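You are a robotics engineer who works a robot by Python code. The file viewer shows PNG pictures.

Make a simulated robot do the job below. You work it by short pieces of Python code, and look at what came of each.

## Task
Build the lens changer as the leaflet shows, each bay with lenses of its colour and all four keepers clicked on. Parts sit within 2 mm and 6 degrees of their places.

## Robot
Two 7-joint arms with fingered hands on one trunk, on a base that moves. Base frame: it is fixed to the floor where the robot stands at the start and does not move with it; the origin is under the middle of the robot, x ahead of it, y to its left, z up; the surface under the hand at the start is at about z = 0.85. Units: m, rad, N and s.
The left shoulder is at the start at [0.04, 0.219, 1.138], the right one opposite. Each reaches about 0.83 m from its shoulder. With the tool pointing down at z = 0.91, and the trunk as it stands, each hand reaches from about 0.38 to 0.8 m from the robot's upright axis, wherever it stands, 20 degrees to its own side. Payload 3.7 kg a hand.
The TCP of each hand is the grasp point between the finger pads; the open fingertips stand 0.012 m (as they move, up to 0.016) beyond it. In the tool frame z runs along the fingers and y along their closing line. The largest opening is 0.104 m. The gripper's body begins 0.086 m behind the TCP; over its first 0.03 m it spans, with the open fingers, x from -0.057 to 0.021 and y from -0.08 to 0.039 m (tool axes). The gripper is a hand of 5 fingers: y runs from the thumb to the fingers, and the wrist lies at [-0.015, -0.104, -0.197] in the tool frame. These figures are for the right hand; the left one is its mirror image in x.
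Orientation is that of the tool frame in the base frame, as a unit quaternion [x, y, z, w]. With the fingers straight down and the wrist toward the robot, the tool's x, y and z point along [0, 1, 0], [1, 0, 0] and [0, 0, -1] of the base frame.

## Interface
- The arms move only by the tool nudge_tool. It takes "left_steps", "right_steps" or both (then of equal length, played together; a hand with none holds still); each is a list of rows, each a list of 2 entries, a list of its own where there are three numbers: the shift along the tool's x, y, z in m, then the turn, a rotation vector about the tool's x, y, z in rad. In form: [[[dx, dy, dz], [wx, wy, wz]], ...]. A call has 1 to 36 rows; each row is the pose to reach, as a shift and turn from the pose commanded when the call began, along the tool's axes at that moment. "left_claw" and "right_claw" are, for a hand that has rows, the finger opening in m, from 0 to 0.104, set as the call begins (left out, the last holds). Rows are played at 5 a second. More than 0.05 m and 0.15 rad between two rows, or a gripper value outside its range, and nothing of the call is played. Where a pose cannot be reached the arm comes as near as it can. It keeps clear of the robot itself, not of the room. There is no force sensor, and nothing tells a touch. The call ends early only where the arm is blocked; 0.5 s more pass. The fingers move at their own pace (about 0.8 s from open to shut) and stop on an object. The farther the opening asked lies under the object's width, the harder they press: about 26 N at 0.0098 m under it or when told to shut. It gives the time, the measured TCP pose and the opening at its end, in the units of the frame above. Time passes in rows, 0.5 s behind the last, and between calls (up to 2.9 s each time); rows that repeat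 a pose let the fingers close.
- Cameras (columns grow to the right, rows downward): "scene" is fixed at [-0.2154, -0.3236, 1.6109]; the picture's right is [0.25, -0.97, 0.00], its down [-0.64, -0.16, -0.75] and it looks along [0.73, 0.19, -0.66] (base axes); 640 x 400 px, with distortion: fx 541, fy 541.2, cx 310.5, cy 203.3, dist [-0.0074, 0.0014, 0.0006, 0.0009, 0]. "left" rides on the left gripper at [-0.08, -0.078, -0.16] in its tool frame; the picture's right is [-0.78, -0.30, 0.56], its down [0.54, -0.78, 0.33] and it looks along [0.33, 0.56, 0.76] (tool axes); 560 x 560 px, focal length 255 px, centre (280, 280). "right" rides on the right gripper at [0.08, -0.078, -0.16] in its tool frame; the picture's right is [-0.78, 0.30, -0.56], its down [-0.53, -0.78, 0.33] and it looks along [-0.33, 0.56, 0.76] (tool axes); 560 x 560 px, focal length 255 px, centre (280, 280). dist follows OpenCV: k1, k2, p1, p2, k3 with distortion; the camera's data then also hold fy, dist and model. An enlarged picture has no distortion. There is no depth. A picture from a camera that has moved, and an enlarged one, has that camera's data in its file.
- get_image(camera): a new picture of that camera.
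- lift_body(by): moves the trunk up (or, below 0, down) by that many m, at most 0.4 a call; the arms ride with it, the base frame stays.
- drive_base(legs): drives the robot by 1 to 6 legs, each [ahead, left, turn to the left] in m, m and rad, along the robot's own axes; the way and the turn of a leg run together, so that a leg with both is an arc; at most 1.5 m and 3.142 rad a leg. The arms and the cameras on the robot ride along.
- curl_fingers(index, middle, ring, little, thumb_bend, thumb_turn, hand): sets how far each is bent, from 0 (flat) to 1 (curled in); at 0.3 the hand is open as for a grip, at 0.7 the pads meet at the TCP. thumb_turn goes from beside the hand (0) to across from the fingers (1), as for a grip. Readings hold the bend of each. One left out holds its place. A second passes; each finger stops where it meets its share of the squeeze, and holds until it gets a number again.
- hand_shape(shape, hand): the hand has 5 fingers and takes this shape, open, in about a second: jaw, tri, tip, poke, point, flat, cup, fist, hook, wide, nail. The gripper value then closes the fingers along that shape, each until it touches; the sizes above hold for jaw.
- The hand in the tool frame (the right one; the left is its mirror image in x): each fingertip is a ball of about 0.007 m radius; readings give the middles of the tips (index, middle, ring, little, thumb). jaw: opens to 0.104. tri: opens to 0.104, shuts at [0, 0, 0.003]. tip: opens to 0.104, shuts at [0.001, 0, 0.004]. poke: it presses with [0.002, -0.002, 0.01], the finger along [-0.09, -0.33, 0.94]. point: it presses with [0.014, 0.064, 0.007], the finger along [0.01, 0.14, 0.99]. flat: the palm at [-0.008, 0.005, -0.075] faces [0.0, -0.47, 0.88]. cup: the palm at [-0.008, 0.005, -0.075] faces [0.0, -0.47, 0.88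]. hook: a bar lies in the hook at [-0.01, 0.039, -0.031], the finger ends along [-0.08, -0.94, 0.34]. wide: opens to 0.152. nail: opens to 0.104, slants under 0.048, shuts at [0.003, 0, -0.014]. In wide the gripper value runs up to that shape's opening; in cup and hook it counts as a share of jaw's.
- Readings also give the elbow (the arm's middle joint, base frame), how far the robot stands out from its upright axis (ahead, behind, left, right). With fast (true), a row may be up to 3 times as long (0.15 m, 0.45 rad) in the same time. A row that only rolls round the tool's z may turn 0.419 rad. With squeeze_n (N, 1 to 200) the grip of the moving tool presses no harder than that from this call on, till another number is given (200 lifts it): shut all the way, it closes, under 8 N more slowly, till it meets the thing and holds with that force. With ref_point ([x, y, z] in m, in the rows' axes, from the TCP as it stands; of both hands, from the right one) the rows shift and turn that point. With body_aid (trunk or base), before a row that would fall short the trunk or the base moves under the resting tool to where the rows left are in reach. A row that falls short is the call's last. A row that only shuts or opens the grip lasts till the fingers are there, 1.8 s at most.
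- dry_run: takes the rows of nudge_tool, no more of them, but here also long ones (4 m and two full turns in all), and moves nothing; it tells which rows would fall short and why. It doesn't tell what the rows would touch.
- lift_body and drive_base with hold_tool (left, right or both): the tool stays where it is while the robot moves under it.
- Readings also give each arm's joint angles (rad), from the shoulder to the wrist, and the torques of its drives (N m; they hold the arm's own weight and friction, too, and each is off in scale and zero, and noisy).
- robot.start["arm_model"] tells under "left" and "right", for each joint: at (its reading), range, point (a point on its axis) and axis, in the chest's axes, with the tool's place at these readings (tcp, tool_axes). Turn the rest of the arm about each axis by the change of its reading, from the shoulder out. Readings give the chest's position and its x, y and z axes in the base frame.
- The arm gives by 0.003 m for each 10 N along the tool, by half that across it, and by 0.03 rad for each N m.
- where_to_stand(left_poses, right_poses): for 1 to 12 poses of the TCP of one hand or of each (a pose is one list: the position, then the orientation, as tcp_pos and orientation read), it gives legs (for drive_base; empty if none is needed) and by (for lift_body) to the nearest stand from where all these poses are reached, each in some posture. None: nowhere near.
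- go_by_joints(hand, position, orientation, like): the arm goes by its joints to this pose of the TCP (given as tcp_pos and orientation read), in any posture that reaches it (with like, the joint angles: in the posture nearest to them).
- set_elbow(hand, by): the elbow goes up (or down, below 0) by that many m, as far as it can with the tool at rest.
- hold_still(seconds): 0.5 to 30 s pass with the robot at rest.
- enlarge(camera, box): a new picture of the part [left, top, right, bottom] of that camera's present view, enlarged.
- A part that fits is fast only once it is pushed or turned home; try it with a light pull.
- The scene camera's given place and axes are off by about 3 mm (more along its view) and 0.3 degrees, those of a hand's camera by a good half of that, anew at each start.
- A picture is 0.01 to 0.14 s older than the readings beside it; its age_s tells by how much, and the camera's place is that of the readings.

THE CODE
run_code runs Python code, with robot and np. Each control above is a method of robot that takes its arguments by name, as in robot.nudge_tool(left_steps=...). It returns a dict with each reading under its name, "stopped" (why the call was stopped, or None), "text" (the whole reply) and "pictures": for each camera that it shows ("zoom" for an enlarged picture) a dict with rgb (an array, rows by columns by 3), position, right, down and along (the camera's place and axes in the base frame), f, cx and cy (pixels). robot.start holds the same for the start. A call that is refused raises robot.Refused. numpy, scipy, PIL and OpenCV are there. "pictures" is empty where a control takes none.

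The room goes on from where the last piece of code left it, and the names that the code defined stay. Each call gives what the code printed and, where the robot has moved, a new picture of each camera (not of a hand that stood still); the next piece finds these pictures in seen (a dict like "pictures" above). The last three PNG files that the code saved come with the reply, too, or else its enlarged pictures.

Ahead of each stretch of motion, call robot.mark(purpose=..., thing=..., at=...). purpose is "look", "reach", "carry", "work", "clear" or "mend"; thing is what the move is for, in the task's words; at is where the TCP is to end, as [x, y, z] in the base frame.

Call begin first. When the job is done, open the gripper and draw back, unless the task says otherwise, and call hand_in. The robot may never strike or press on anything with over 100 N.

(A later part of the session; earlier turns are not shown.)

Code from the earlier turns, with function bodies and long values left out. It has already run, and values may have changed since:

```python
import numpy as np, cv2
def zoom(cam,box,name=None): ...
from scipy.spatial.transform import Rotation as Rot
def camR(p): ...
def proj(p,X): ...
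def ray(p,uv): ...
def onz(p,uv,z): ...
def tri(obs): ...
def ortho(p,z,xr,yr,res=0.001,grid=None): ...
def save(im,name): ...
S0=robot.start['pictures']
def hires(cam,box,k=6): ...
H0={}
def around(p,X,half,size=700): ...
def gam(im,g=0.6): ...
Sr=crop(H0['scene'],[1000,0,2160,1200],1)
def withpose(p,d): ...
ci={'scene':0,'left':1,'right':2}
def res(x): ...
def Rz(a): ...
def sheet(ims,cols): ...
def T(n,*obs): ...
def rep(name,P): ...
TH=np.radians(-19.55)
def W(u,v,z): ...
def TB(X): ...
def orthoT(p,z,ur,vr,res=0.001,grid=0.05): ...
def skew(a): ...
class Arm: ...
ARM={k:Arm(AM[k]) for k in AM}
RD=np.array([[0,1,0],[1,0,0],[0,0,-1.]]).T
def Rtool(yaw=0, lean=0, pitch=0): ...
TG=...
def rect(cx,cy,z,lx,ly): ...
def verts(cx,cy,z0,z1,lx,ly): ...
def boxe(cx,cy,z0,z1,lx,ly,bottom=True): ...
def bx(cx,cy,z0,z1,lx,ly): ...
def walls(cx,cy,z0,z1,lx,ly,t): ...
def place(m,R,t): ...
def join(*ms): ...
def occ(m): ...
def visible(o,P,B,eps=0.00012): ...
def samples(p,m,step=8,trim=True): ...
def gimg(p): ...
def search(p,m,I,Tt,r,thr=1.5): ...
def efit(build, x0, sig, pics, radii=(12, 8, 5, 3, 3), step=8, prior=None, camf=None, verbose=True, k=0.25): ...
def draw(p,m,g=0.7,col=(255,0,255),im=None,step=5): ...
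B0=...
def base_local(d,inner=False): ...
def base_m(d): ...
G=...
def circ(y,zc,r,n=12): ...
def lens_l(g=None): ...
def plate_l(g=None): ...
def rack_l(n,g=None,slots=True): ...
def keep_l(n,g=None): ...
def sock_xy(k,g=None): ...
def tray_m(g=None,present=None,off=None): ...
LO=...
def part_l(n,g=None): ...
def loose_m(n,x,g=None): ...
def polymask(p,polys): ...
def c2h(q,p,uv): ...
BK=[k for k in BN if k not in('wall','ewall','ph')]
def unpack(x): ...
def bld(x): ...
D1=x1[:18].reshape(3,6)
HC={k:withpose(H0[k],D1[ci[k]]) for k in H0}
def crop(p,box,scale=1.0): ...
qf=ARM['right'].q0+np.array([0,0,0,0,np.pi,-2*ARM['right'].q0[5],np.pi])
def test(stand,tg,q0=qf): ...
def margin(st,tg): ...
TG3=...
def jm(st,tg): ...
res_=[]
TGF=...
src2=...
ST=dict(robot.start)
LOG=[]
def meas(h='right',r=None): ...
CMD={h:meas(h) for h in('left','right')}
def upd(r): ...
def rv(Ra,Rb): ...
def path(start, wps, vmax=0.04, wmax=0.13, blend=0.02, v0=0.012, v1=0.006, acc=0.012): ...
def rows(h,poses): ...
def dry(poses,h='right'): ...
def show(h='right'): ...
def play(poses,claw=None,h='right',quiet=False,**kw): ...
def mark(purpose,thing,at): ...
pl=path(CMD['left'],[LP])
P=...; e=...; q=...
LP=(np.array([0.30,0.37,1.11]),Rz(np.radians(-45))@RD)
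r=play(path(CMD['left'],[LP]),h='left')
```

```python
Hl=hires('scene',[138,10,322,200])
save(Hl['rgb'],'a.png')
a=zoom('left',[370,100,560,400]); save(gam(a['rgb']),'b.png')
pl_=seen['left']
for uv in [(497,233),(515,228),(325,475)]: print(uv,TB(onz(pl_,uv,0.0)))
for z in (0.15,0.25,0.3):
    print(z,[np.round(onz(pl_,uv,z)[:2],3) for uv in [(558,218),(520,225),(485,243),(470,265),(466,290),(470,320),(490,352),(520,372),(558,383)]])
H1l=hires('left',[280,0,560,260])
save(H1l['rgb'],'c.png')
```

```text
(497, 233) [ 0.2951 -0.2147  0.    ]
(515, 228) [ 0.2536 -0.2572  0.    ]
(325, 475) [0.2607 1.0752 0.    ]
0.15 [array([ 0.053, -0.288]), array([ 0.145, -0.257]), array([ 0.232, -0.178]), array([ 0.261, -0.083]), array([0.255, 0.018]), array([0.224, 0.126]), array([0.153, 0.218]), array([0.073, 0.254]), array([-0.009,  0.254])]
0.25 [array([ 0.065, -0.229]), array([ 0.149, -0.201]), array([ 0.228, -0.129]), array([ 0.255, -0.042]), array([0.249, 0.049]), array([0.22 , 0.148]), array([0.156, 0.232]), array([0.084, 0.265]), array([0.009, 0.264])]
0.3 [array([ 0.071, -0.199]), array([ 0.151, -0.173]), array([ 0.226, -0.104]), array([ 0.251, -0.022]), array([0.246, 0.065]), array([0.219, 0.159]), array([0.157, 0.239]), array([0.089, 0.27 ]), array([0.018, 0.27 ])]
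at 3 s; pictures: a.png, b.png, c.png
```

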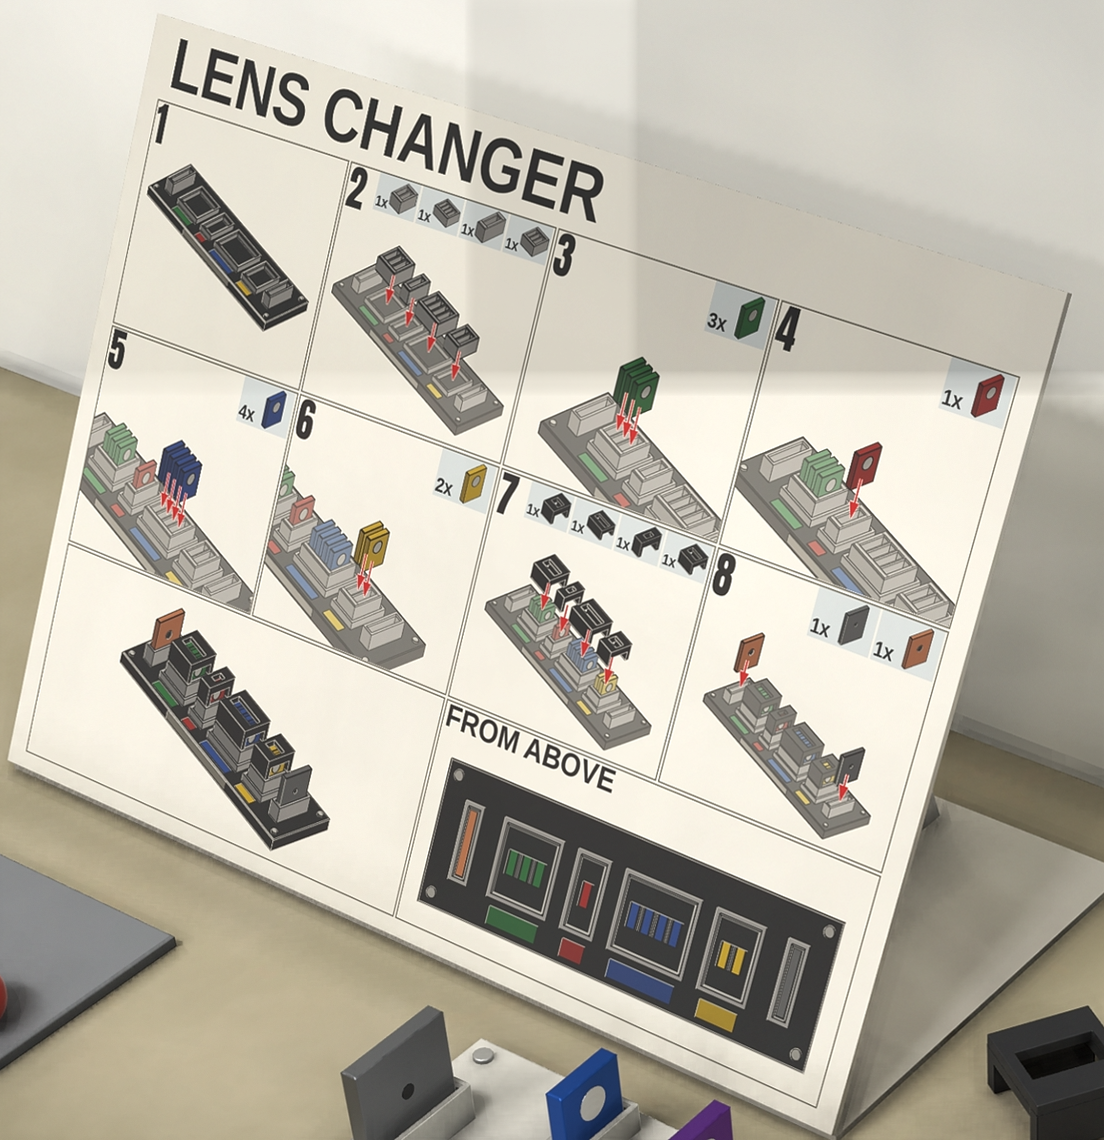

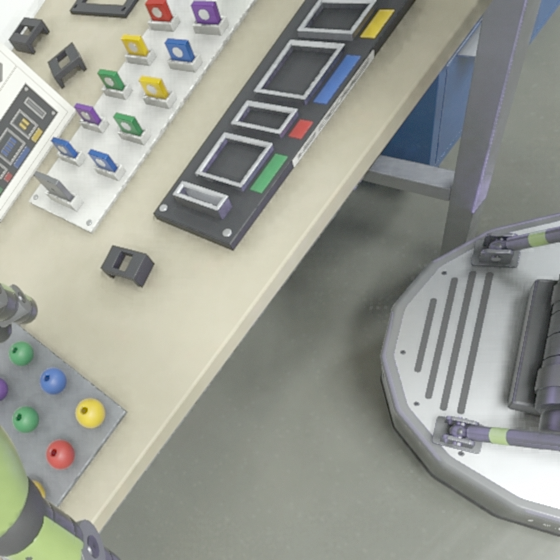

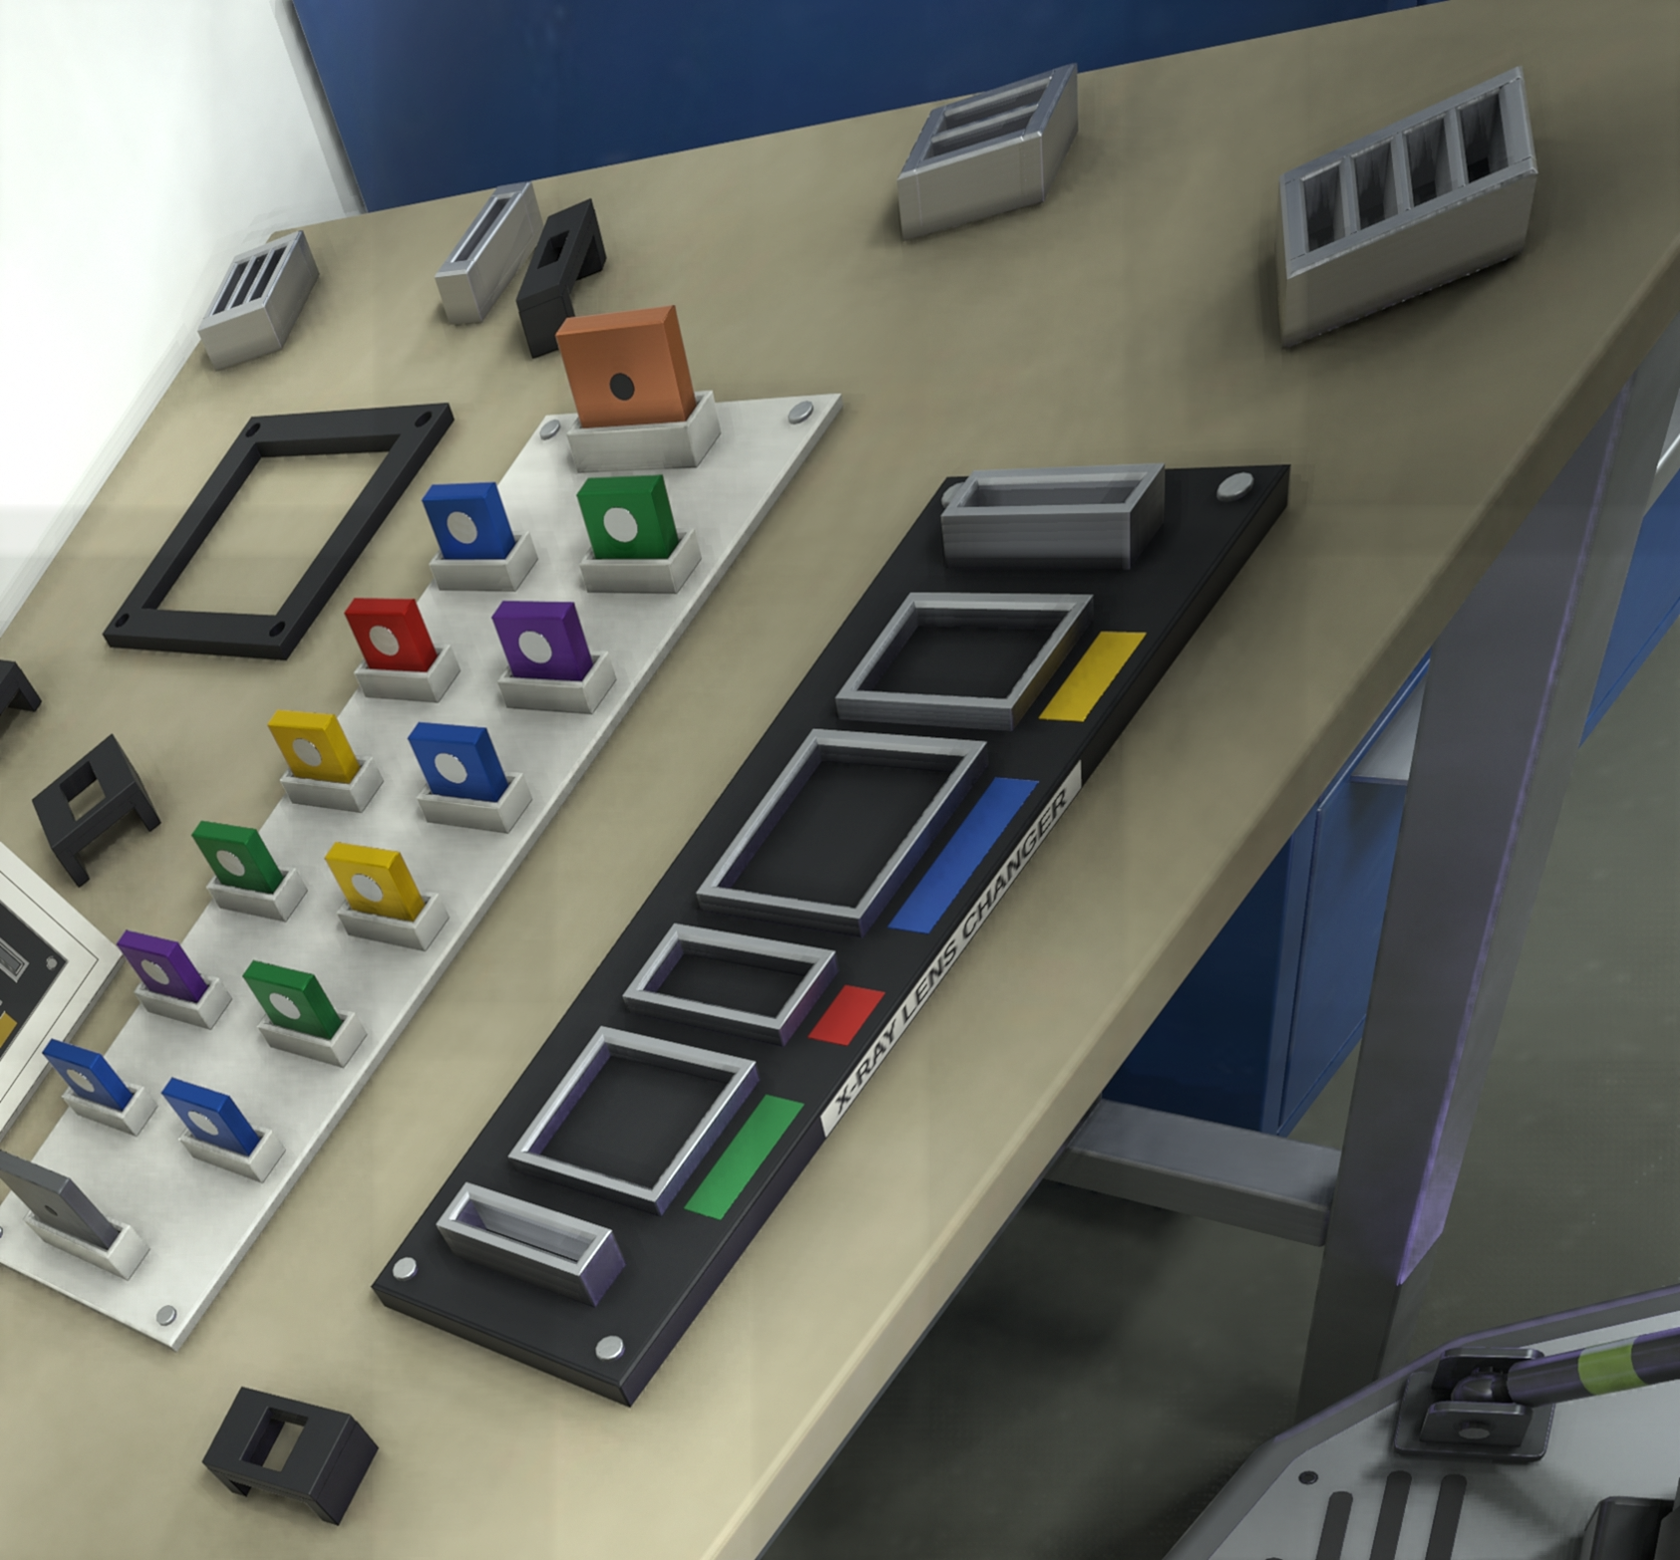

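```python
GK=[k for k in G if k not in('lz',)]; LK=list(LO); NC=4
def unpack(x):
    o=6*NC; g=dict(G); g.update(zip(GK,x[o:o+len(GK)])); o+=len(GK)
    b=dict(B0); b.update(zip(BK,x[o:o+len(BK)])); o+=len(BK); b['ph']=b['z']-g['zt']
    lo={k:[x[o+3*i],x[o+3*i+1],np.degrees(x[o+3*i+2])] for i,k in enumerate(LK)}
    return g,b,lo
# camera only first
m=join(tray_m(),base_m(B0),*[loose_m(n,LO[n]) for n in LO if n!='r4'])
d4,_=efit(lambda x:m,np.zeros(6),[.002]*3+[.004]*3,[H1l],(14,8,5,3),10,camf=lambda x,i,p:withpose(p,x)); print(d4)
x,_=efit(lambda x:loose_m('r4',[x[0],x[1],np.degrees(x[2])]),[LO['r4'][0],LO['r4'][1],np.radians(LO['r4'][2])],[.003,.003,.05],[withpose(H1l,d4),HC['right']],(14,8,5,3)); LO['r4']=[x[0],x[1],np.degrees(x[2])]
G['tz']=.8506; G['sh']=.0113;G['esh']=.0153
x0=np.r_[D1.ravel(),d4,[G[k] for k in GK],[B0[k] for k in BK],np.array([[LO[k][0],LO[k][1],np.radians(LO[k][2])] for k in LK]).ravel()]
sig=np.r_[[.003]*3+[.005]*3,([.0015]*3+[.003]*3)*3,[.003]*(len(GK)+len(BK)),[.003,.003,.05]*len(LK)]
pr=x0.copy(); pr[:24]=0
x1,sd=efit(bld,x0,sig,[H0['scene'],H0['left'],H0['right'],H1l],(6,4,3,3),10,pr,lambda x,i,p:withpose(p,x[6*i:6*i+6]))
g,b,lo=unpack(x1); D2=x1[:24].reshape(4,6); print(D2)
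fm=lambda d:' '.join('%s=%.2f'%(k,d[k]*1000) for k in d)
print(fm(g)); print(fm(b)); print({k:(TB([lo[k][0],lo[k][1],0])[:2].round(4).tolist(),round(float(lo[k][2]-np.degrees(TH)),1)) for k in lo})
m=bld(x1); save(draw(crop(withpose(H1l,D2[3]),[0,0,1680,1560],0.9),m),'a.png')
```

```text
fit: n [(2786, 2873)] med|e| 0.40 px, inl 0.89
[-0.0032  0.0046  0.0018  0.0007 -0.0019  0.0031]
  fit: n [(187, 269), (232, 249)] med|e| 0.83 px, inl 0.67
  fit: n [(2482, 2534), (3727, 3763), (2674, 2796), (2934, 3086)] med|e| 0.32 px, inl 0.89
[[-0.0003 -0.0008 -0.0013  0.0042  0.0016  0.0005]
 [-0.0005 -0.0021  0.0007  0.0001  0.0001  0.0016]
 [ 0.0018  0.0009 -0.0011 -0.0015 -0.0013 -0.0036]
 [-0.0017  0.0028  0.0012  0.0006 -0.0018  0.0023]]
zt=846.08 ll=29.85 lt=7.01 lh=34.23 lr=6.73 lc=22.65 el=44.04 et=7.04 ehh=48.42 er=5.05 ec=27.90 tz=850.25 tu=496.31 tv=112.52 tyaw=-1.40 tl=124.96 tw=402.64 sl=37.70 sw=14.33 sh=12.21 rowu=35.27 lp=50.32 lz=852.50 ev=179.10 esl=51.82 esh=16.19 rl=44.27 rw0=6.92 rh=20.35 slotl=31.05 slotw=7.87 kl=44.09 kw0=6.88 kh=23.40 kleg=6.10 kgap=14.04 kwl=16.24 kww0=-2.45
u=320.12 v=113.67 z=858.04 yaw=-1.41 vg=78.61 vr=29.30 vb=-25.59 vy=-85.97 w0=15.99 pitch=11.08 len=53.27 rimh=9.16 ve0=127.96 ve1=-129.79 elen=53.23 ew=15.96 eh=19.22 wall=4.00 lab_u=-37.68 lab_l=11.91 lab_w0=7.18 pl=96.66 pw0=155.10 pw1=-155.15 ph=11.95 ewall=3.00
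{'r2': ([0.4366, -0.1768], 11.3), 'r1': ([0.6433, -0.1689], 88.2), 'k3': ([0.6505, 0.1166], 58.1), 'k4': ([0.7835, 0.076], 87.7), 'k1': ([0.5902, -0.1472], 108.6), 'k2': ([0.3558, 0.3307], 9.6), 'r3': ([0.7798, -0.1626], 102.5), 'r4': ([0.2951, -0.1278], 121.0)}
at 3 s; pictures: a.png
```

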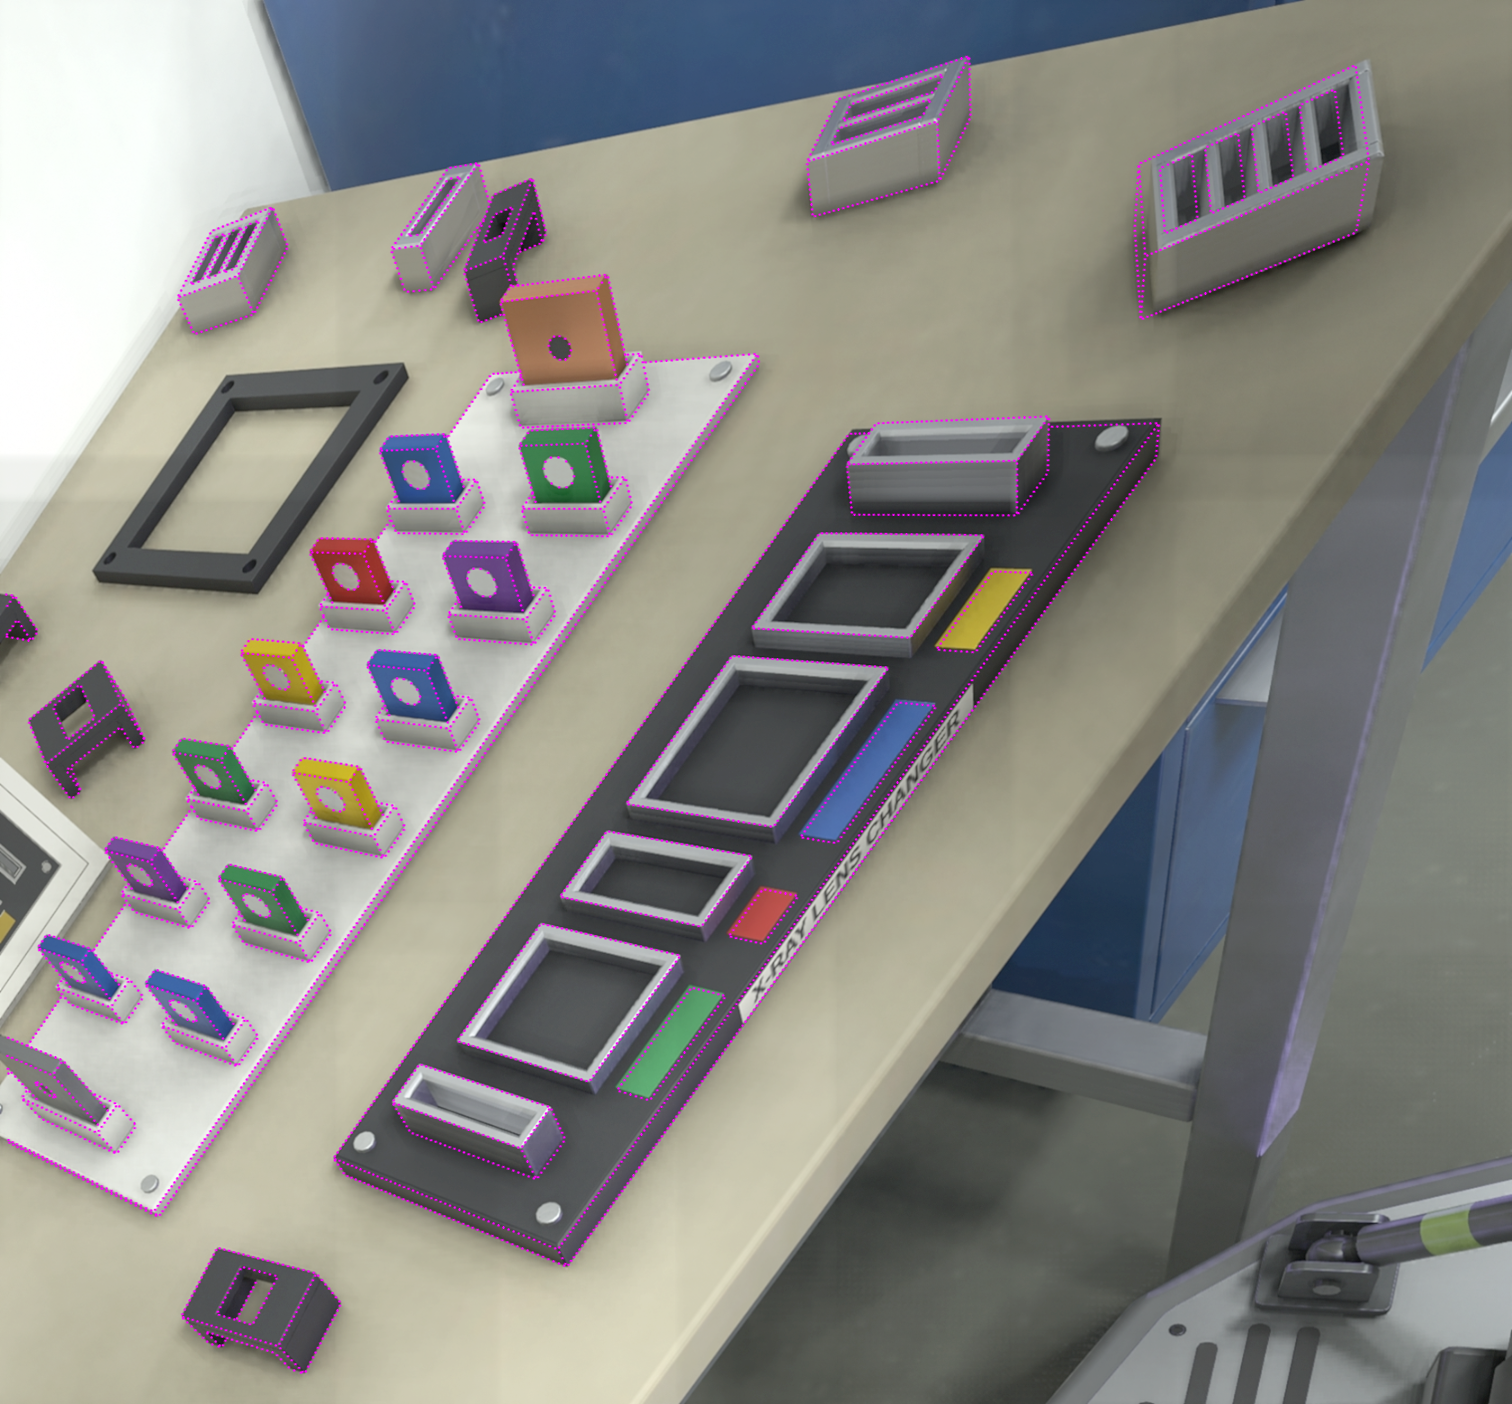

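```python
G.update(g); B0.update(b); LO.update(lo)
G.update(ll=.030,lt=.007,el=.044,et=.007,rl=.044,rw0=.007,rh=.020,slotl=.0313,slotw=.008,kl=.044,kw0=.007)
HC={k:withpose(H0[k],D2[ci[k]]) for k in H0}; H1c=withpose(H1l,D2[3]); DS=D2[0]
a=onz(H1c,np.array([(1281,182),(1521,66),(1537,171),(1287,280)]),G['zt']+.02); c=a.mean(0); d=a[2]-a[1]+a[3]-a[0]; print(TB(a),np.degrees(np.arctan2(d[1],d[0])-TH))
x,_=efit(lambda x:loose_m('r4',[x[0],x[1],np.degrees(x[2])]),[c[0],c[1],np.arctan2(d[1],d[0])],[.003,.003,.05],[H1c,HC['right']],(6,4,3,3)); LO['r4']=[x[0],x[1],np.degrees(x[2])]
print(TB([x[0],x[1],0]),np.degrees(x[2]-TH))
save(draw(around(H1c,c,0.045,600),loose_m('r4',LO['r4'])),'a.png')
def chest(): return np.array(ST['chest position']),np.array(ST['chest axes']).T
Rc=Rz(np.radians(25)); cc=np.array([0,0,1.135]); q0=np.array(ST['right_joint angles'])
HP=np.array([[0,0,0.012],[0,0.07,0],[0,-0.07,0],[-0.058,0.06,0],[0.1,-0.09,-0.17],[-0.015,-0.104,-0.197]])
for X,R in[(W(.60,-.15,1.02),Rtool(102,25)),(W(.58,-.10,1.06),Rtool(60,10)),(W(.70,-.16,.98),Rtool(102,25))]:
    q1,e,P=ARM['right'].ik(Rc.T@(X-cc),Rc.T@R,qf,60,0.5); print(q1.round(2),e,TB(Rc@P[3]+cc))
    for t in np.linspace(0,1,9):
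        p,Rr,P,A=ARM['right'].fk(q0+(q1-q0)*t); Hh=TB((HP@Rr.T+p)@Rc.T+cc); print('  ',TB(Rc@p+cc).round(2),'min',Hh.min(0).round(2),'max',Hh.max(0).round(2))
```

```text
[[ 0.3243 -0.1332  0.8661]
 [ 0.2821 -0.1618  0.8661]
 [ 0.2595 -0.1245  0.8661]
 [ 0.3029 -0.0972  0.8661]] 120.9116770241627
  fit: n [(267, 272), (210, 226)] med|e| 0.55 px, inl 0.79
[ 0.2924 -0.1296  0.    ] 120.9544489436798
[ 1.71  1.98 -1.43  1.83  2.04 -1.23 -1.31] 2.4546920131549134e-07 [ 0.3141 -0.4159  1.124 ]
   [0.51 0.05 1.08] min [ 0.38 -0.03  1.07] max [0.6  0.1  1.28]
   [0.43 0.1  1.11] min [ 0.39 -0.04  1.07] max [0.5  0.15 1.31]
   [0.38 0.12 1.2 ] min [ 0.34 -0.06  1.14] max [0.48 0.18 1.37]
   [0.42 0.12 1.31] min [ 0.38 -0.08  1.24] max [0.54 0.17 1.38]
   [0.54 0.08 1.38] min [ 0.5  -0.12  1.27] max [0.62 0.14 1.41]
   [ 0.67 -0.    1.36] min [ 0.53 -0.18  1.24] max [0.69 0.08 1.39]
   [ 0.74 -0.08  1.24] min [ 0.54 -0.23  1.15] max [ 0.75 -0.    1.27]
   [ 0.71 -0.14  1.1 ] min [ 0.53 -0.25  1.08] max [ 0.73 -0.06  1.23]
   [ 0.6  -0.15  1.02] min [ 0.46 -0.27  1.01] max [ 0.64 -0.08  1.2 ]
[ 1.23  1.91 -0.9   2.03  1.73 -1.16 -0.13] 1.0348197406265444e-07 [ 0.3348 -0.4022  1.1789]
   [0.51 0.05 1.08] min [ 0.38 -0.03  1.07] max [0.6  0.1  1.28]
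   [0.43 0.1  1.11] min [ 0.38 -0.04  1.07] max [0.5  0.15 1.31]
   [0.37 0.13 1.19] min [ 0.33 -0.06  1.12] max [0.47 0.18 1.36]
   [0.4  0.13 1.3 ] min [ 0.37 -0.07  1.23] max [0.54 0.18 1.36]
   [0.49 0.11 1.37] min [ 0.43 -0.09  1.27] max [0.6  0.17 1.41]
   [0.61 0.06 1.35] min [ 0.5  -0.11  1.2 ] max [0.62 0.13 1.38]
   [0.68 0.   1.26] min [ 0.5  -0.13  1.15] max [0.7  0.07 1.32]
   [ 0.67 -0.06  1.14] min [ 0.46 -0.15  1.13] max [0.72 0.01 1.26]
   [ 0.58 -0.1   1.06] min [ 0.42 -0.18  1.05] max [ 0.66 -0.04  1.26]
[ 1.55  1.74 -1.46  1.37  2.16 -1.17 -1.61] 6.243072651944833e-07 [ 0.3785 -0.376   1.1393]
   [0.51 0.05 1.08] min [ 0.38 -0.03  1.07] max [0.6  0.1  1.28]
   [0.44 0.1  1.11] min [ 0.4  -0.04  1.07] max [0.51 0.16 1.31]
   [0.41 0.14 1.2 ] min [ 0.37 -0.05  1.13] max [0.52 0.19 1.36]
   [0.48 0.14 1.31] min [ 0.44 -0.07  1.24] max [0.59 0.19 1.36]
   [0.62 0.09 1.36] min [ 0.58 -0.11  1.24] max [0.68 0.15 1.39]
   [0.77 0.   1.3 ] min [ 0.61 -0.18  1.2 ] max [0.79 0.08 1.35]
   [ 0.84 -0.09  1.17] min [ 0.63 -0.23  1.11] max [ 0.85 -0.01  1.22]
   [ 0.8  -0.15  1.04] min [ 0.61 -0.26  1.02] max [ 0.82 -0.07  1.19]
   [ 0.7  -0.16  0.98] min [ 0.56 -0.28  0.97] max [ 0.74 -0.09  1.16]
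at 3 s; pictures: a.png
```

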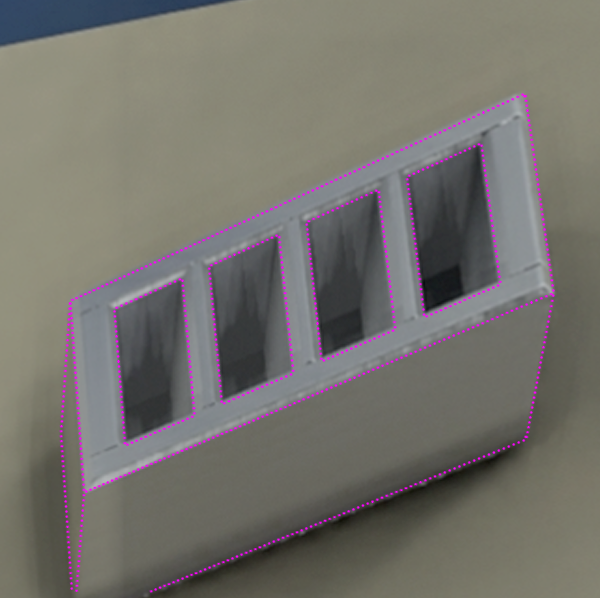

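```python
X,e=tri([(S0['scene'],(449,347)),(S0['right'],(226,541))]); print('cart corner',TB(X),e)
Xg=Rc.T@W(.60,-.15,1.03); Rg=Rc.T@Rtool(95,20)
q1,e,P=ARM['right'].ik(Xg-cc,Rg,qf,60,0.5); print(q1,e,TB(Xg))
assert X[2]<0.93
mark('reach','3-slot rack for the green bay',Xg)
try:
    r=upd(robot.go_by_joints(hand='right',position=[float(v) for v in Xg],orientation=[float(v) for v in Rot.from_matrix(Rg).as_quat()],like=[float(v) for v in q1]))
    CMD['right']=(Xg,Rg); show(); print(r['text'])
except robot.Refused as ex: print('refused',ex)
```

```text
cart corner [ 0.3766 -0.2974  0.9606] [array([ 2.5, -1. ]), array([-4.4,  0.9])]
[ 1.637   1.9477 -1.3364  1.8172  2.013  -1.2543 -1.1285] 2.0628882236611524e-07 [ 0.4804 -0.3895  1.03  ]
Traceback (most recent call last):
  File "code27", line 5, in <module>
    assert X[2]<0.93
           ^^^^^^^^^
AssertionError
at 3 s; pictures: none, as the robot has not moved
```

```python
A1=zoom('scene',[420,150,640,370]); A2=zoom('right',[120,260,420,560]); A3=zoom('right',[260,220,460,420])
save(gam(A1['rgb']),'a.png'); save(gam(A2['rgb']),'b.png'); save(gam(A3['rgb']),'c.png')
```

```text
at 3 s; pictures: a.png, b.png, c.png
```

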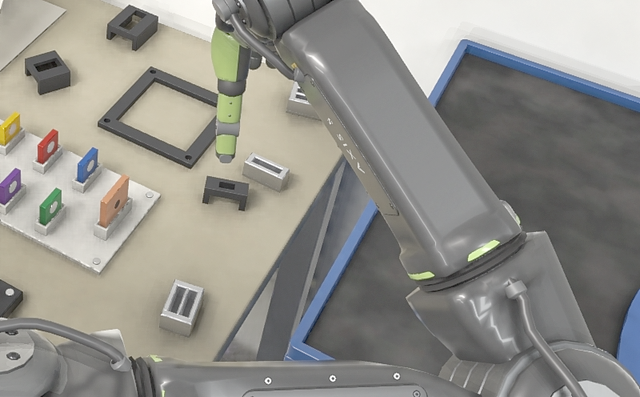

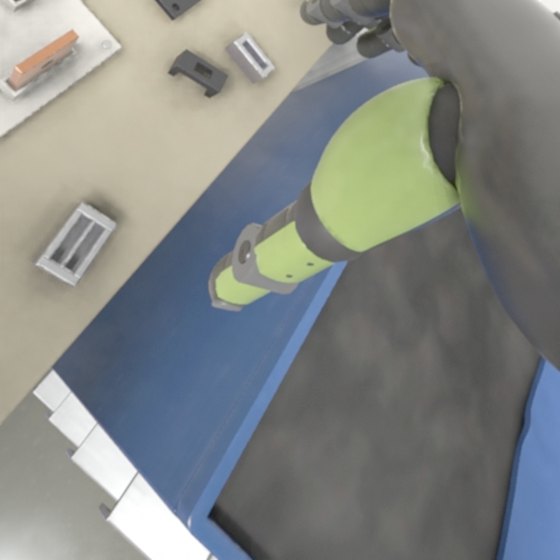

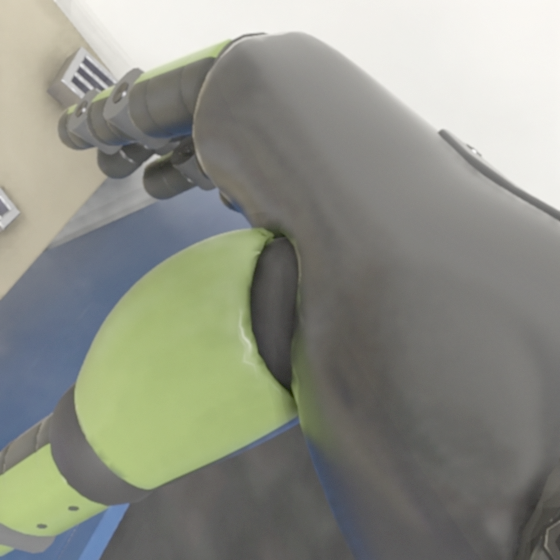

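```python
A1c=withpose(A1,DS); A2c=withpose(A2,D2[2])
X,e=tri([(A1c,(289,343)),(A2c,(191,526))]); print('cart corner',TB(X),e)
print('far-left',TB(onz(A1c,(464,39),X[2])),'far edge',TB(onz(A1c,(640,88),X[2])),'left edge',TB(onz(A2c,(330,265),X[2])),TB(onz(A1c,(370,202),X[2])))
print('blue thing',[TB(onz(A2c,uv,X[2]-0.015)).round(3) for uv in[(542,360),(522,430),(500,555)]],[TB(onz(A1c,uv,X[2]-0.015)).round(3) for uv in[(640,280),(622,335),(628,390)]])
A4=zoom('right',[340,400,560,560]); A5=zoom('scene',[560,220,640,300]); A6=zoom('left',[300,0,480,120])
save(gam(A4['rgb']),'a.png'); save(gam(A5['rgb']),'b.png'); save(gam(A6['rgb']),'c.png')
```

```text
cart corner [ 0.3769 -0.2912  0.9662] [array([ 1.5, -0.6]), array([-2.8,  0.5])]
far-left [ 0.835  -0.2931  0.9662] far edge [ 0.8523 -0.4624  0.9662] left edge [ 0.5143 -0.287   0.9662] [ 0.553  -0.2913  0.9662]
blue thing [array([ 0.607, -0.517,  0.951]), array([ 0.549, -0.512,  0.951]), array([ 0.474, -0.518,  0.951])] [array([ 0.608, -0.508,  0.951]), array([ 0.541, -0.505,  0.951]), array([ 0.49 , -0.518,  0.951])]
at 3 s; pictures: a.png, b.png, c.png
```

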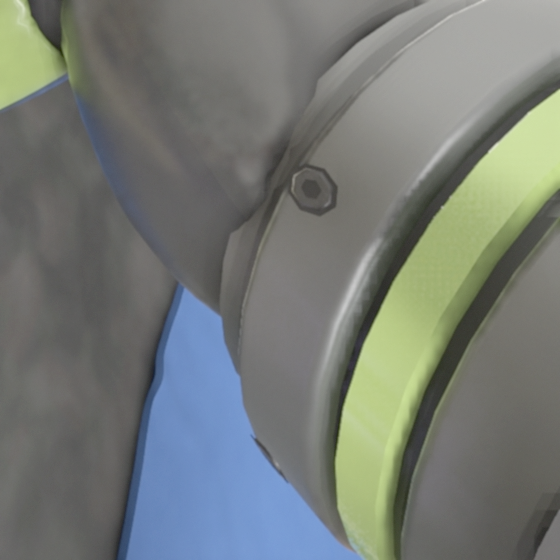

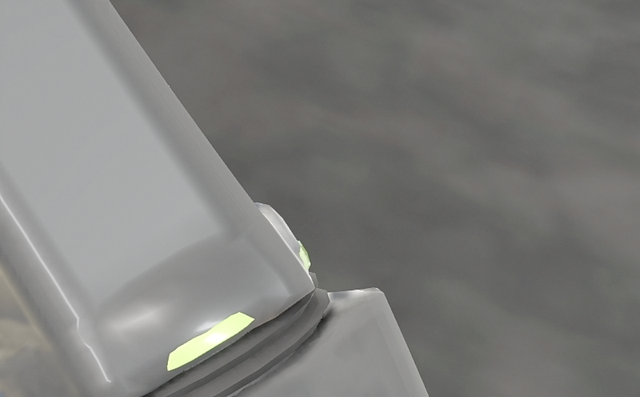

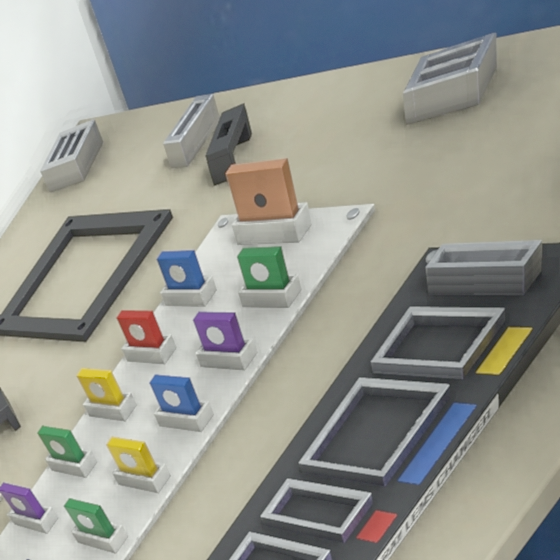

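```python
def PO(u,v,z,yaw=0,lean=0,pitch=0): return (W(u,v,z),Rtool(yaw,lean,pitch))
def dr(name,poses):
    r=robot.dry_run(right_steps=rows('right',poses)); print(name,':',r['text'].split('\nright fingertips')[0])
dr('r3',[PO(.62,-.16,1.0,-45,-12),PO(.76,-.162,.93,-77.5,-22),PO(.78,-.162,.868,-77.5,-22),PO(.77,-.162,.94,-77.5,-22),PO(.32,.192,.94,0,-22),PO(.32,.192,.88,0,-22)])
dr('r1',[PO(.643,-.169,.93,-91.8,0),PO(.643,-.169,.868,-91.8,0),PO(.6,-.169,.94,-91.8,0),PO(.32,.143,.94,0,0),PO(.32,.143,.88,0,0)])
dr('r4',[PO(.4,.0,.96,-20,15),PO(.292,-.13,.93,-59,15),PO(.292,-.13,.868,-59,15),PO(.292,-.13,.93,-59,15),PO(.32,.088,.93,0,15),PO(.32,.088,.88,0,15)])
dr('r2',[PO(.436,-.177,.93,11,15),PO(.436,-.177,.868,11,15),PO(.436,-.177,.93,11,15),PO(.32,.028,.93,0,15),PO(.32,.028,.88,0,15)])
dr('lens',[PO(.53,.24,.93),PO(.53,.24,.885),PO(.32,.07,.94),PO(.32,.07,.895)])
dr('lens y',[PO(.53,.087,.93,0,10),PO(.53,.087,.885,0,10),PO(.32,.022,.94,0,10),PO(.32,.022,.895,0,10)])
dr('k3',[PO(.6,.1,.95,30,0),PO(.65,.117,.93,58,0),PO(.65,.117,.868,58,0)])
dr('k2',[PO(.4,.1,.97,0,0),PO(.356,.331,.93,9.6,0),PO(.356,.331,.868,9.6,0)])
```

```text
r3 : every row is in reach
r1 : every row is in reach
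r4 : every row is in reach
r2 : right hand would fall short: row 1, 2, 3, 4, 5 (row 1: joint 4 at its end (1 is at the shoulder); short by 0.026 m and 0.052 rad; another posture of the arm reaches the last pose; with body_aid the robot looks for a place from which the rows are in reach)
lens : every row is in reach
lens y : every row is in reach
k3 : right hand would fall short: row 2, 3 (row 2: joint 7 at its end (1 is at the shoulder); short by 0.01 m and 0.087 rad; another posture of the arm reaches the last pose; with body_aid the robot looks for a place from which the rows are in reach)
k2 : every row is in reach
at 3 s; pictures: scene
```

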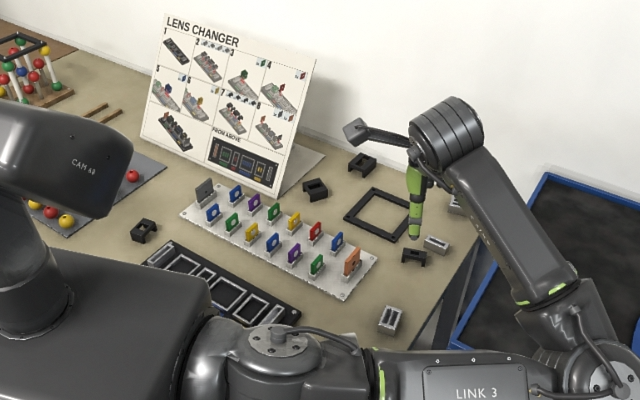

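```python
mark('reach','3-slot rack for the green bay',W(.78,-.162,.868))
r=upd(robot.hand_shape(shape='tip',hand='right'))
print(ST['right_fingertips'],ST['right_bend'],ST['right_finger_gap']); show()
a=zoom('scene',[335,90,495,250])
```

```text
[[0.0017, 0.0579, 0.003], [-0.0088, -0.0034, -0.0428], [-0.0243, -0.0086, -0.0498], [-0.036, -0.0098, -0.0547], [0.0, -0.0592, 0.002]] [0.31, 0.9, 0.92, 0.92, 0.3, 0.97] 0.1034
t 4.0 right uvz [ 488.2907 -172.5512 1078.2   ] err [-1.1493  0.5469  0.8   ] rot err deg [ 0.    0.   -0.08] gap 0.1034 q [ 1.12  1.28 -0.5   2.18 -1.78  1.71 -2.41]
at 4 s; pictures: scene, 132_zoom.png
```

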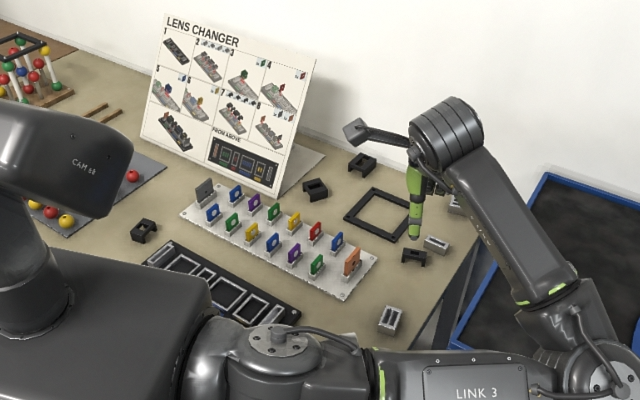

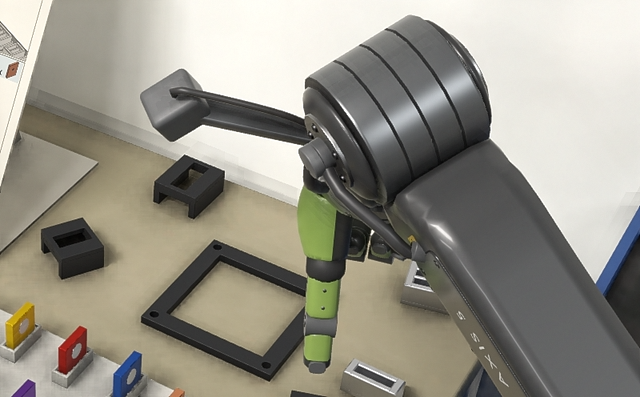

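```python
CMD['right']=(0.5*(CMD['right'][0]+meas()[0]),CMD['right'][1])
hv=PO(.775,-.1626,.912,-77.5,-20)
pl=path(CMD['right'],[PO(.73,-.163,.965,-70,-20),hv],blend=0.04)
r=play(pl,claw=0.058)
print(ST['right_fingertips'],ST['right_elbow'])
def hcam(X,half,cam='right',k=6):
    # hi-res picture around a base-frame point
    p=robot.get_image(camera=cam)['pictures'][cam] if cam not in CUR else CUR[cam]
    uv=proj(p,X); h=half*p['f']/((X-p['position'])@p['along'])
    return hires(cam,[uv[0]-h,uv[1]-h,uv[0]+h,uv[1]+h],k)
CUR=dict(r['pictures']); print(CUR.keys())
V1=hires('right',[150,170,420,440]); save(V1['rgb'][::2,::2],'a.png')
S1=hires('scene',[400,130,506,260]); save(S1['rgb'],'b.png')
```

```text
t 8.3 right uvz [ 774.2334 -163.7595  914.5   ] err [-0.7666 -1.1595  2.5   ] rot err deg [-0.03  0.27  0.19] gap 0.0569 q [ 1.38  0.53 -1.28  0.84 -2.54  1.58 -1.07]
[[0.0009, 0.0369, 0.0037], [-0.0092, -0.0039, -0.0468], [-0.0252, -0.0078, -0.0549], [-0.0357, -0.0079, -0.0609], [-0.0002, -0.0367, 0.003]] [0.3175, -0.3647, 1.0912]
dict_keys([])
at 8 s; pictures: scene, right, a.png, b.png
```

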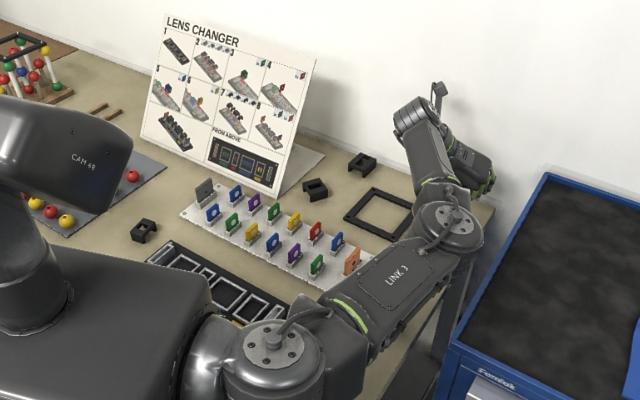

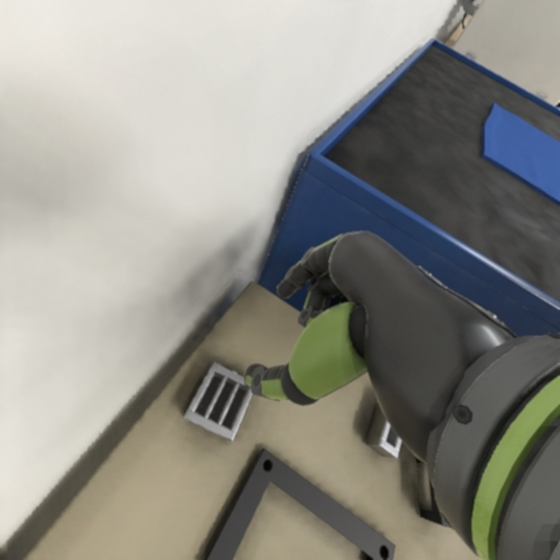

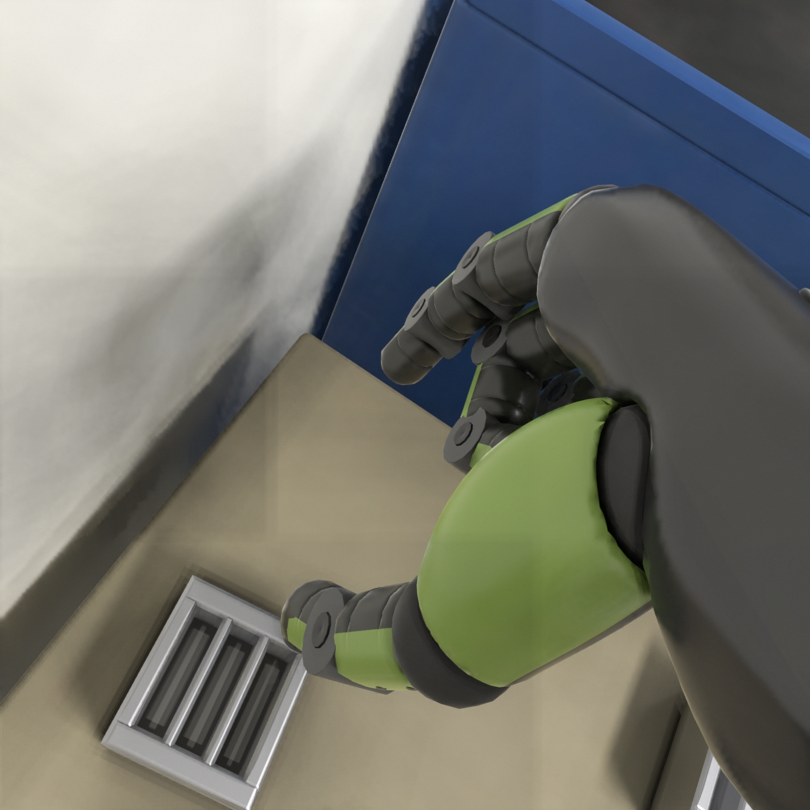

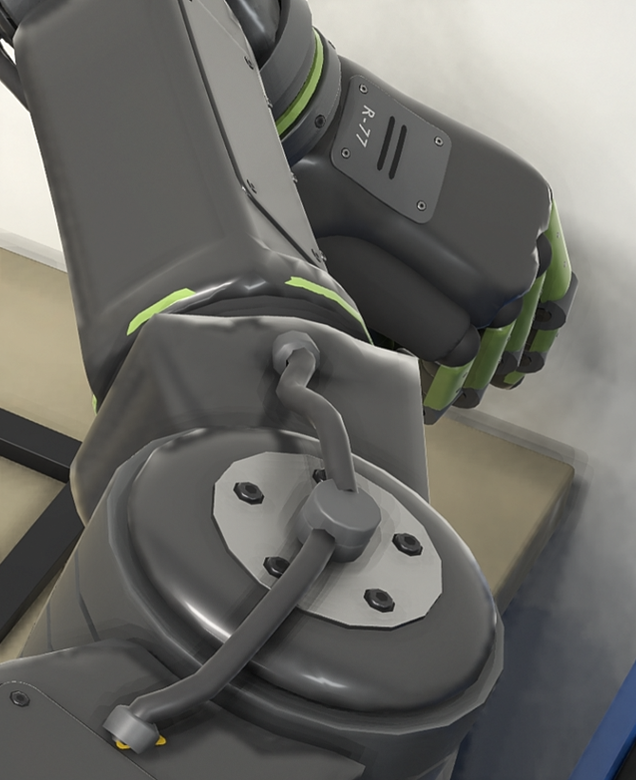

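```python
def campose(p): return np.array(p['position'],float),camR(p).T
def mount_from(p,r):
    t,R=meas('right',r); c,Rc=campose(p); return R.T@(c-t),R.T@Rc
ms=[mount_from(H0['right'],robot.start),mount_from(V1,ST)]
for a,b in ms: print(a,b.T.ravel())
MT=np.mean([m[0] for m in ms],0); MR=Rot.from_matrix([m[1] for m in ms]).mean().as_matrix()
def tool_of(p):
    c,Rc=campose(p); R=Rc@MR.T; return c-R@MT,R
def rot3(w): return Rot.from_rotvec(w).as_matrix()
def camfit(p,m,radii=(14,8,5,3,3),sig=(.003,.004),d0=None,verbose=True,step=8):
    d,sd=efit(lambda x:m,np.zeros(6) if d0 is None else d0,[sig[0]]*3+[sig[1]]*3,[p],radii,step,prior=np.zeros(6),camf=lambda x,i,p:withpose(p,x),verbose=verbose)
    return withpose(p,d),d,sd
def balls(im,p,tool,tips,r=0.007,col=(255,255,0)):
    t,R=tool
    for f in tips:
        X=t+R@np.array(f); d=X-p['position']; d/=np.linalg.norm(d); a=np.cross(d,[0,0,1.]); a/=np.linalg.norm(a); b=np.cross(d,a)
        an=np.linspace(0,2*np.pi,40); P=X+r*(np.outer(np.cos(an),a)+np.outer(np.sin(an),b))
        for u,v in proj(p,P)-0.5: cv2.circle(im,(int(u*16),int(v*16)),12,col,-1,cv2.LINE_AA,4)
    return im
m=loose_m('r3',LO['r3'])
V1c,d,sd=camfit(V1,m,(20,12,8,5,3,3)); print(d,sd)
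t,R=tool_of(V1c); print(TB(t)*1000,TB(tool_of(V1)[0])*1000)
q=crop(V1c,[150,550,1000,1620],1.0); im=draw(q,m); balls(im,q,(t,R),[ST['right_fingertips'][0],ST['right_fingertips'][4]]); save(im,'a.png')
```

```text
[ 0.0787 -0.0784 -0.1588] [-0.7768  0.2945 -0.5566 -0.5331 -0.778   0.3324 -0.3352  0.555   0.7613]
[ 0.0796 -0.0775 -0.1589] [-0.7768  0.2953 -0.5562 -0.5339 -0.7771  0.3332 -0.3339  0.5558  0.7613]
  fit: n [(29, 365)] med|e| 1.30 px, inl 0.55
[-0.0011 -0.0001  0.0002 -0.0001  0.0005  0.0001] [0.001  0.0011 0.0025 0.0037 0.0038 0.0038]
[ 773.7257 -164.6535  914.9985] [ 774.8671 -164.1717  914.7322]
at 8 s; pictures: a.png
```

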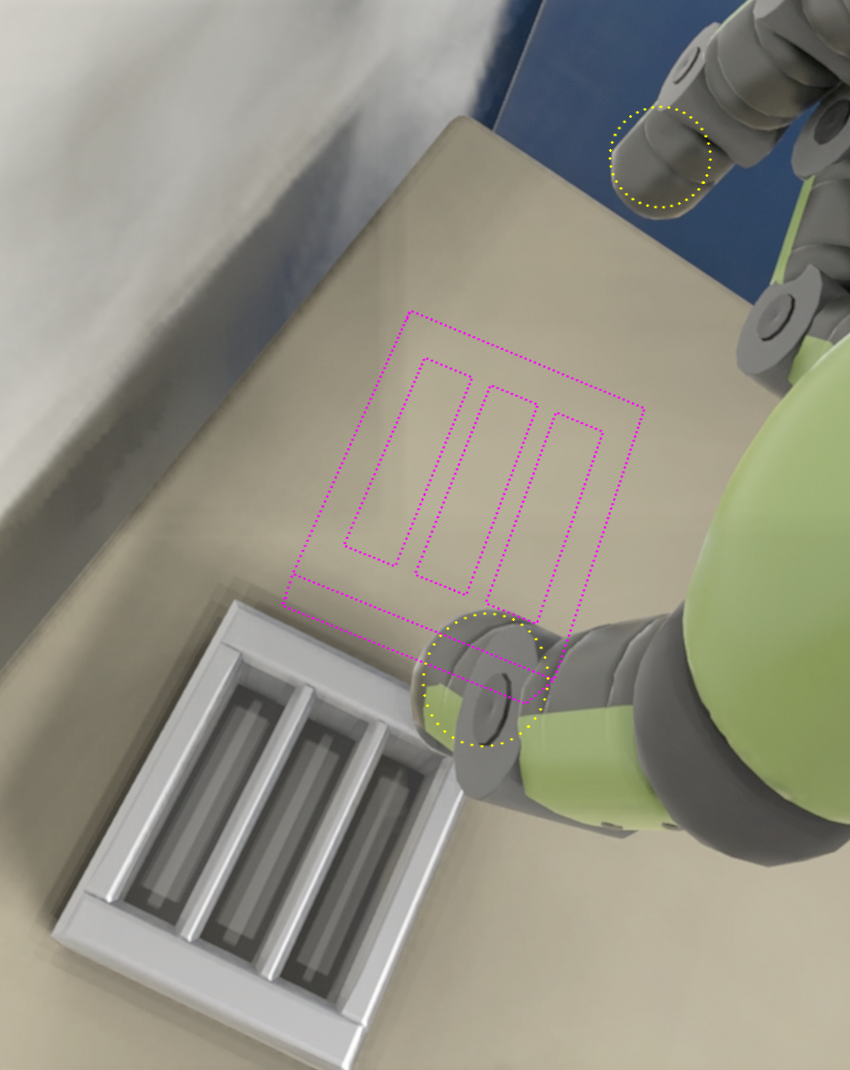

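```python
p=seen['right']; print({a:b for a,b in p.items() if a!='rgb'})
print('table corner',TB(onz(p,(253,281),G['zt'])),'frame hole',TB(onz(p,(267,466),.852)),TB(onz(p,(384,552),.852)),'rack',TB(onz(p,np.array([(215,362),(184,416),(232,440)]),.866)))
print('frame holes before',TB(onz(Sr,np.array([(522,297),(369,460),(640,583)]),.852)))
Lv=hires('left',[300,20,393,113]); 
m=join(*[loose_m(n,LO[n]) for n in LO])
save(draw(withpose(Lv,D2[3]),m),'a.png')
save(draw(crop(p,[0,0,560,560],2),m),'b.png')
```

```text
{'position': array([ 0.7052, -0.3391,  1.091 ]), 'right': array([-0.9477, -0.1834,  0.2611]), 'down': array([-0.2944,  0.8184, -0.4935]), 'along': array([-0.1231, -0.5445, -0.8296]), 'f': 255.3, 'cx': 280.0, 'cy': 280.0, 'age_s': 0.085}
table corner [ 0.8213 -0.2261  0.8461] frame hole [ 0.7198 -0.0914  0.852 ] [ 0.6135 -0.0907  0.852 ] rack [[ 0.7995 -0.1291  0.866 ]
 [ 0.7941 -0.0858  0.866 ]
 [ 0.7547 -0.0913  0.866 ]]
frame holes before [[ 0.7333  0.0144  0.852 ]
 [ 0.6274  0.0157  0.852 ]
 [ 0.6261 -0.0892  0.852 ]]
at 8 s; pictures: a.png, b.png
```

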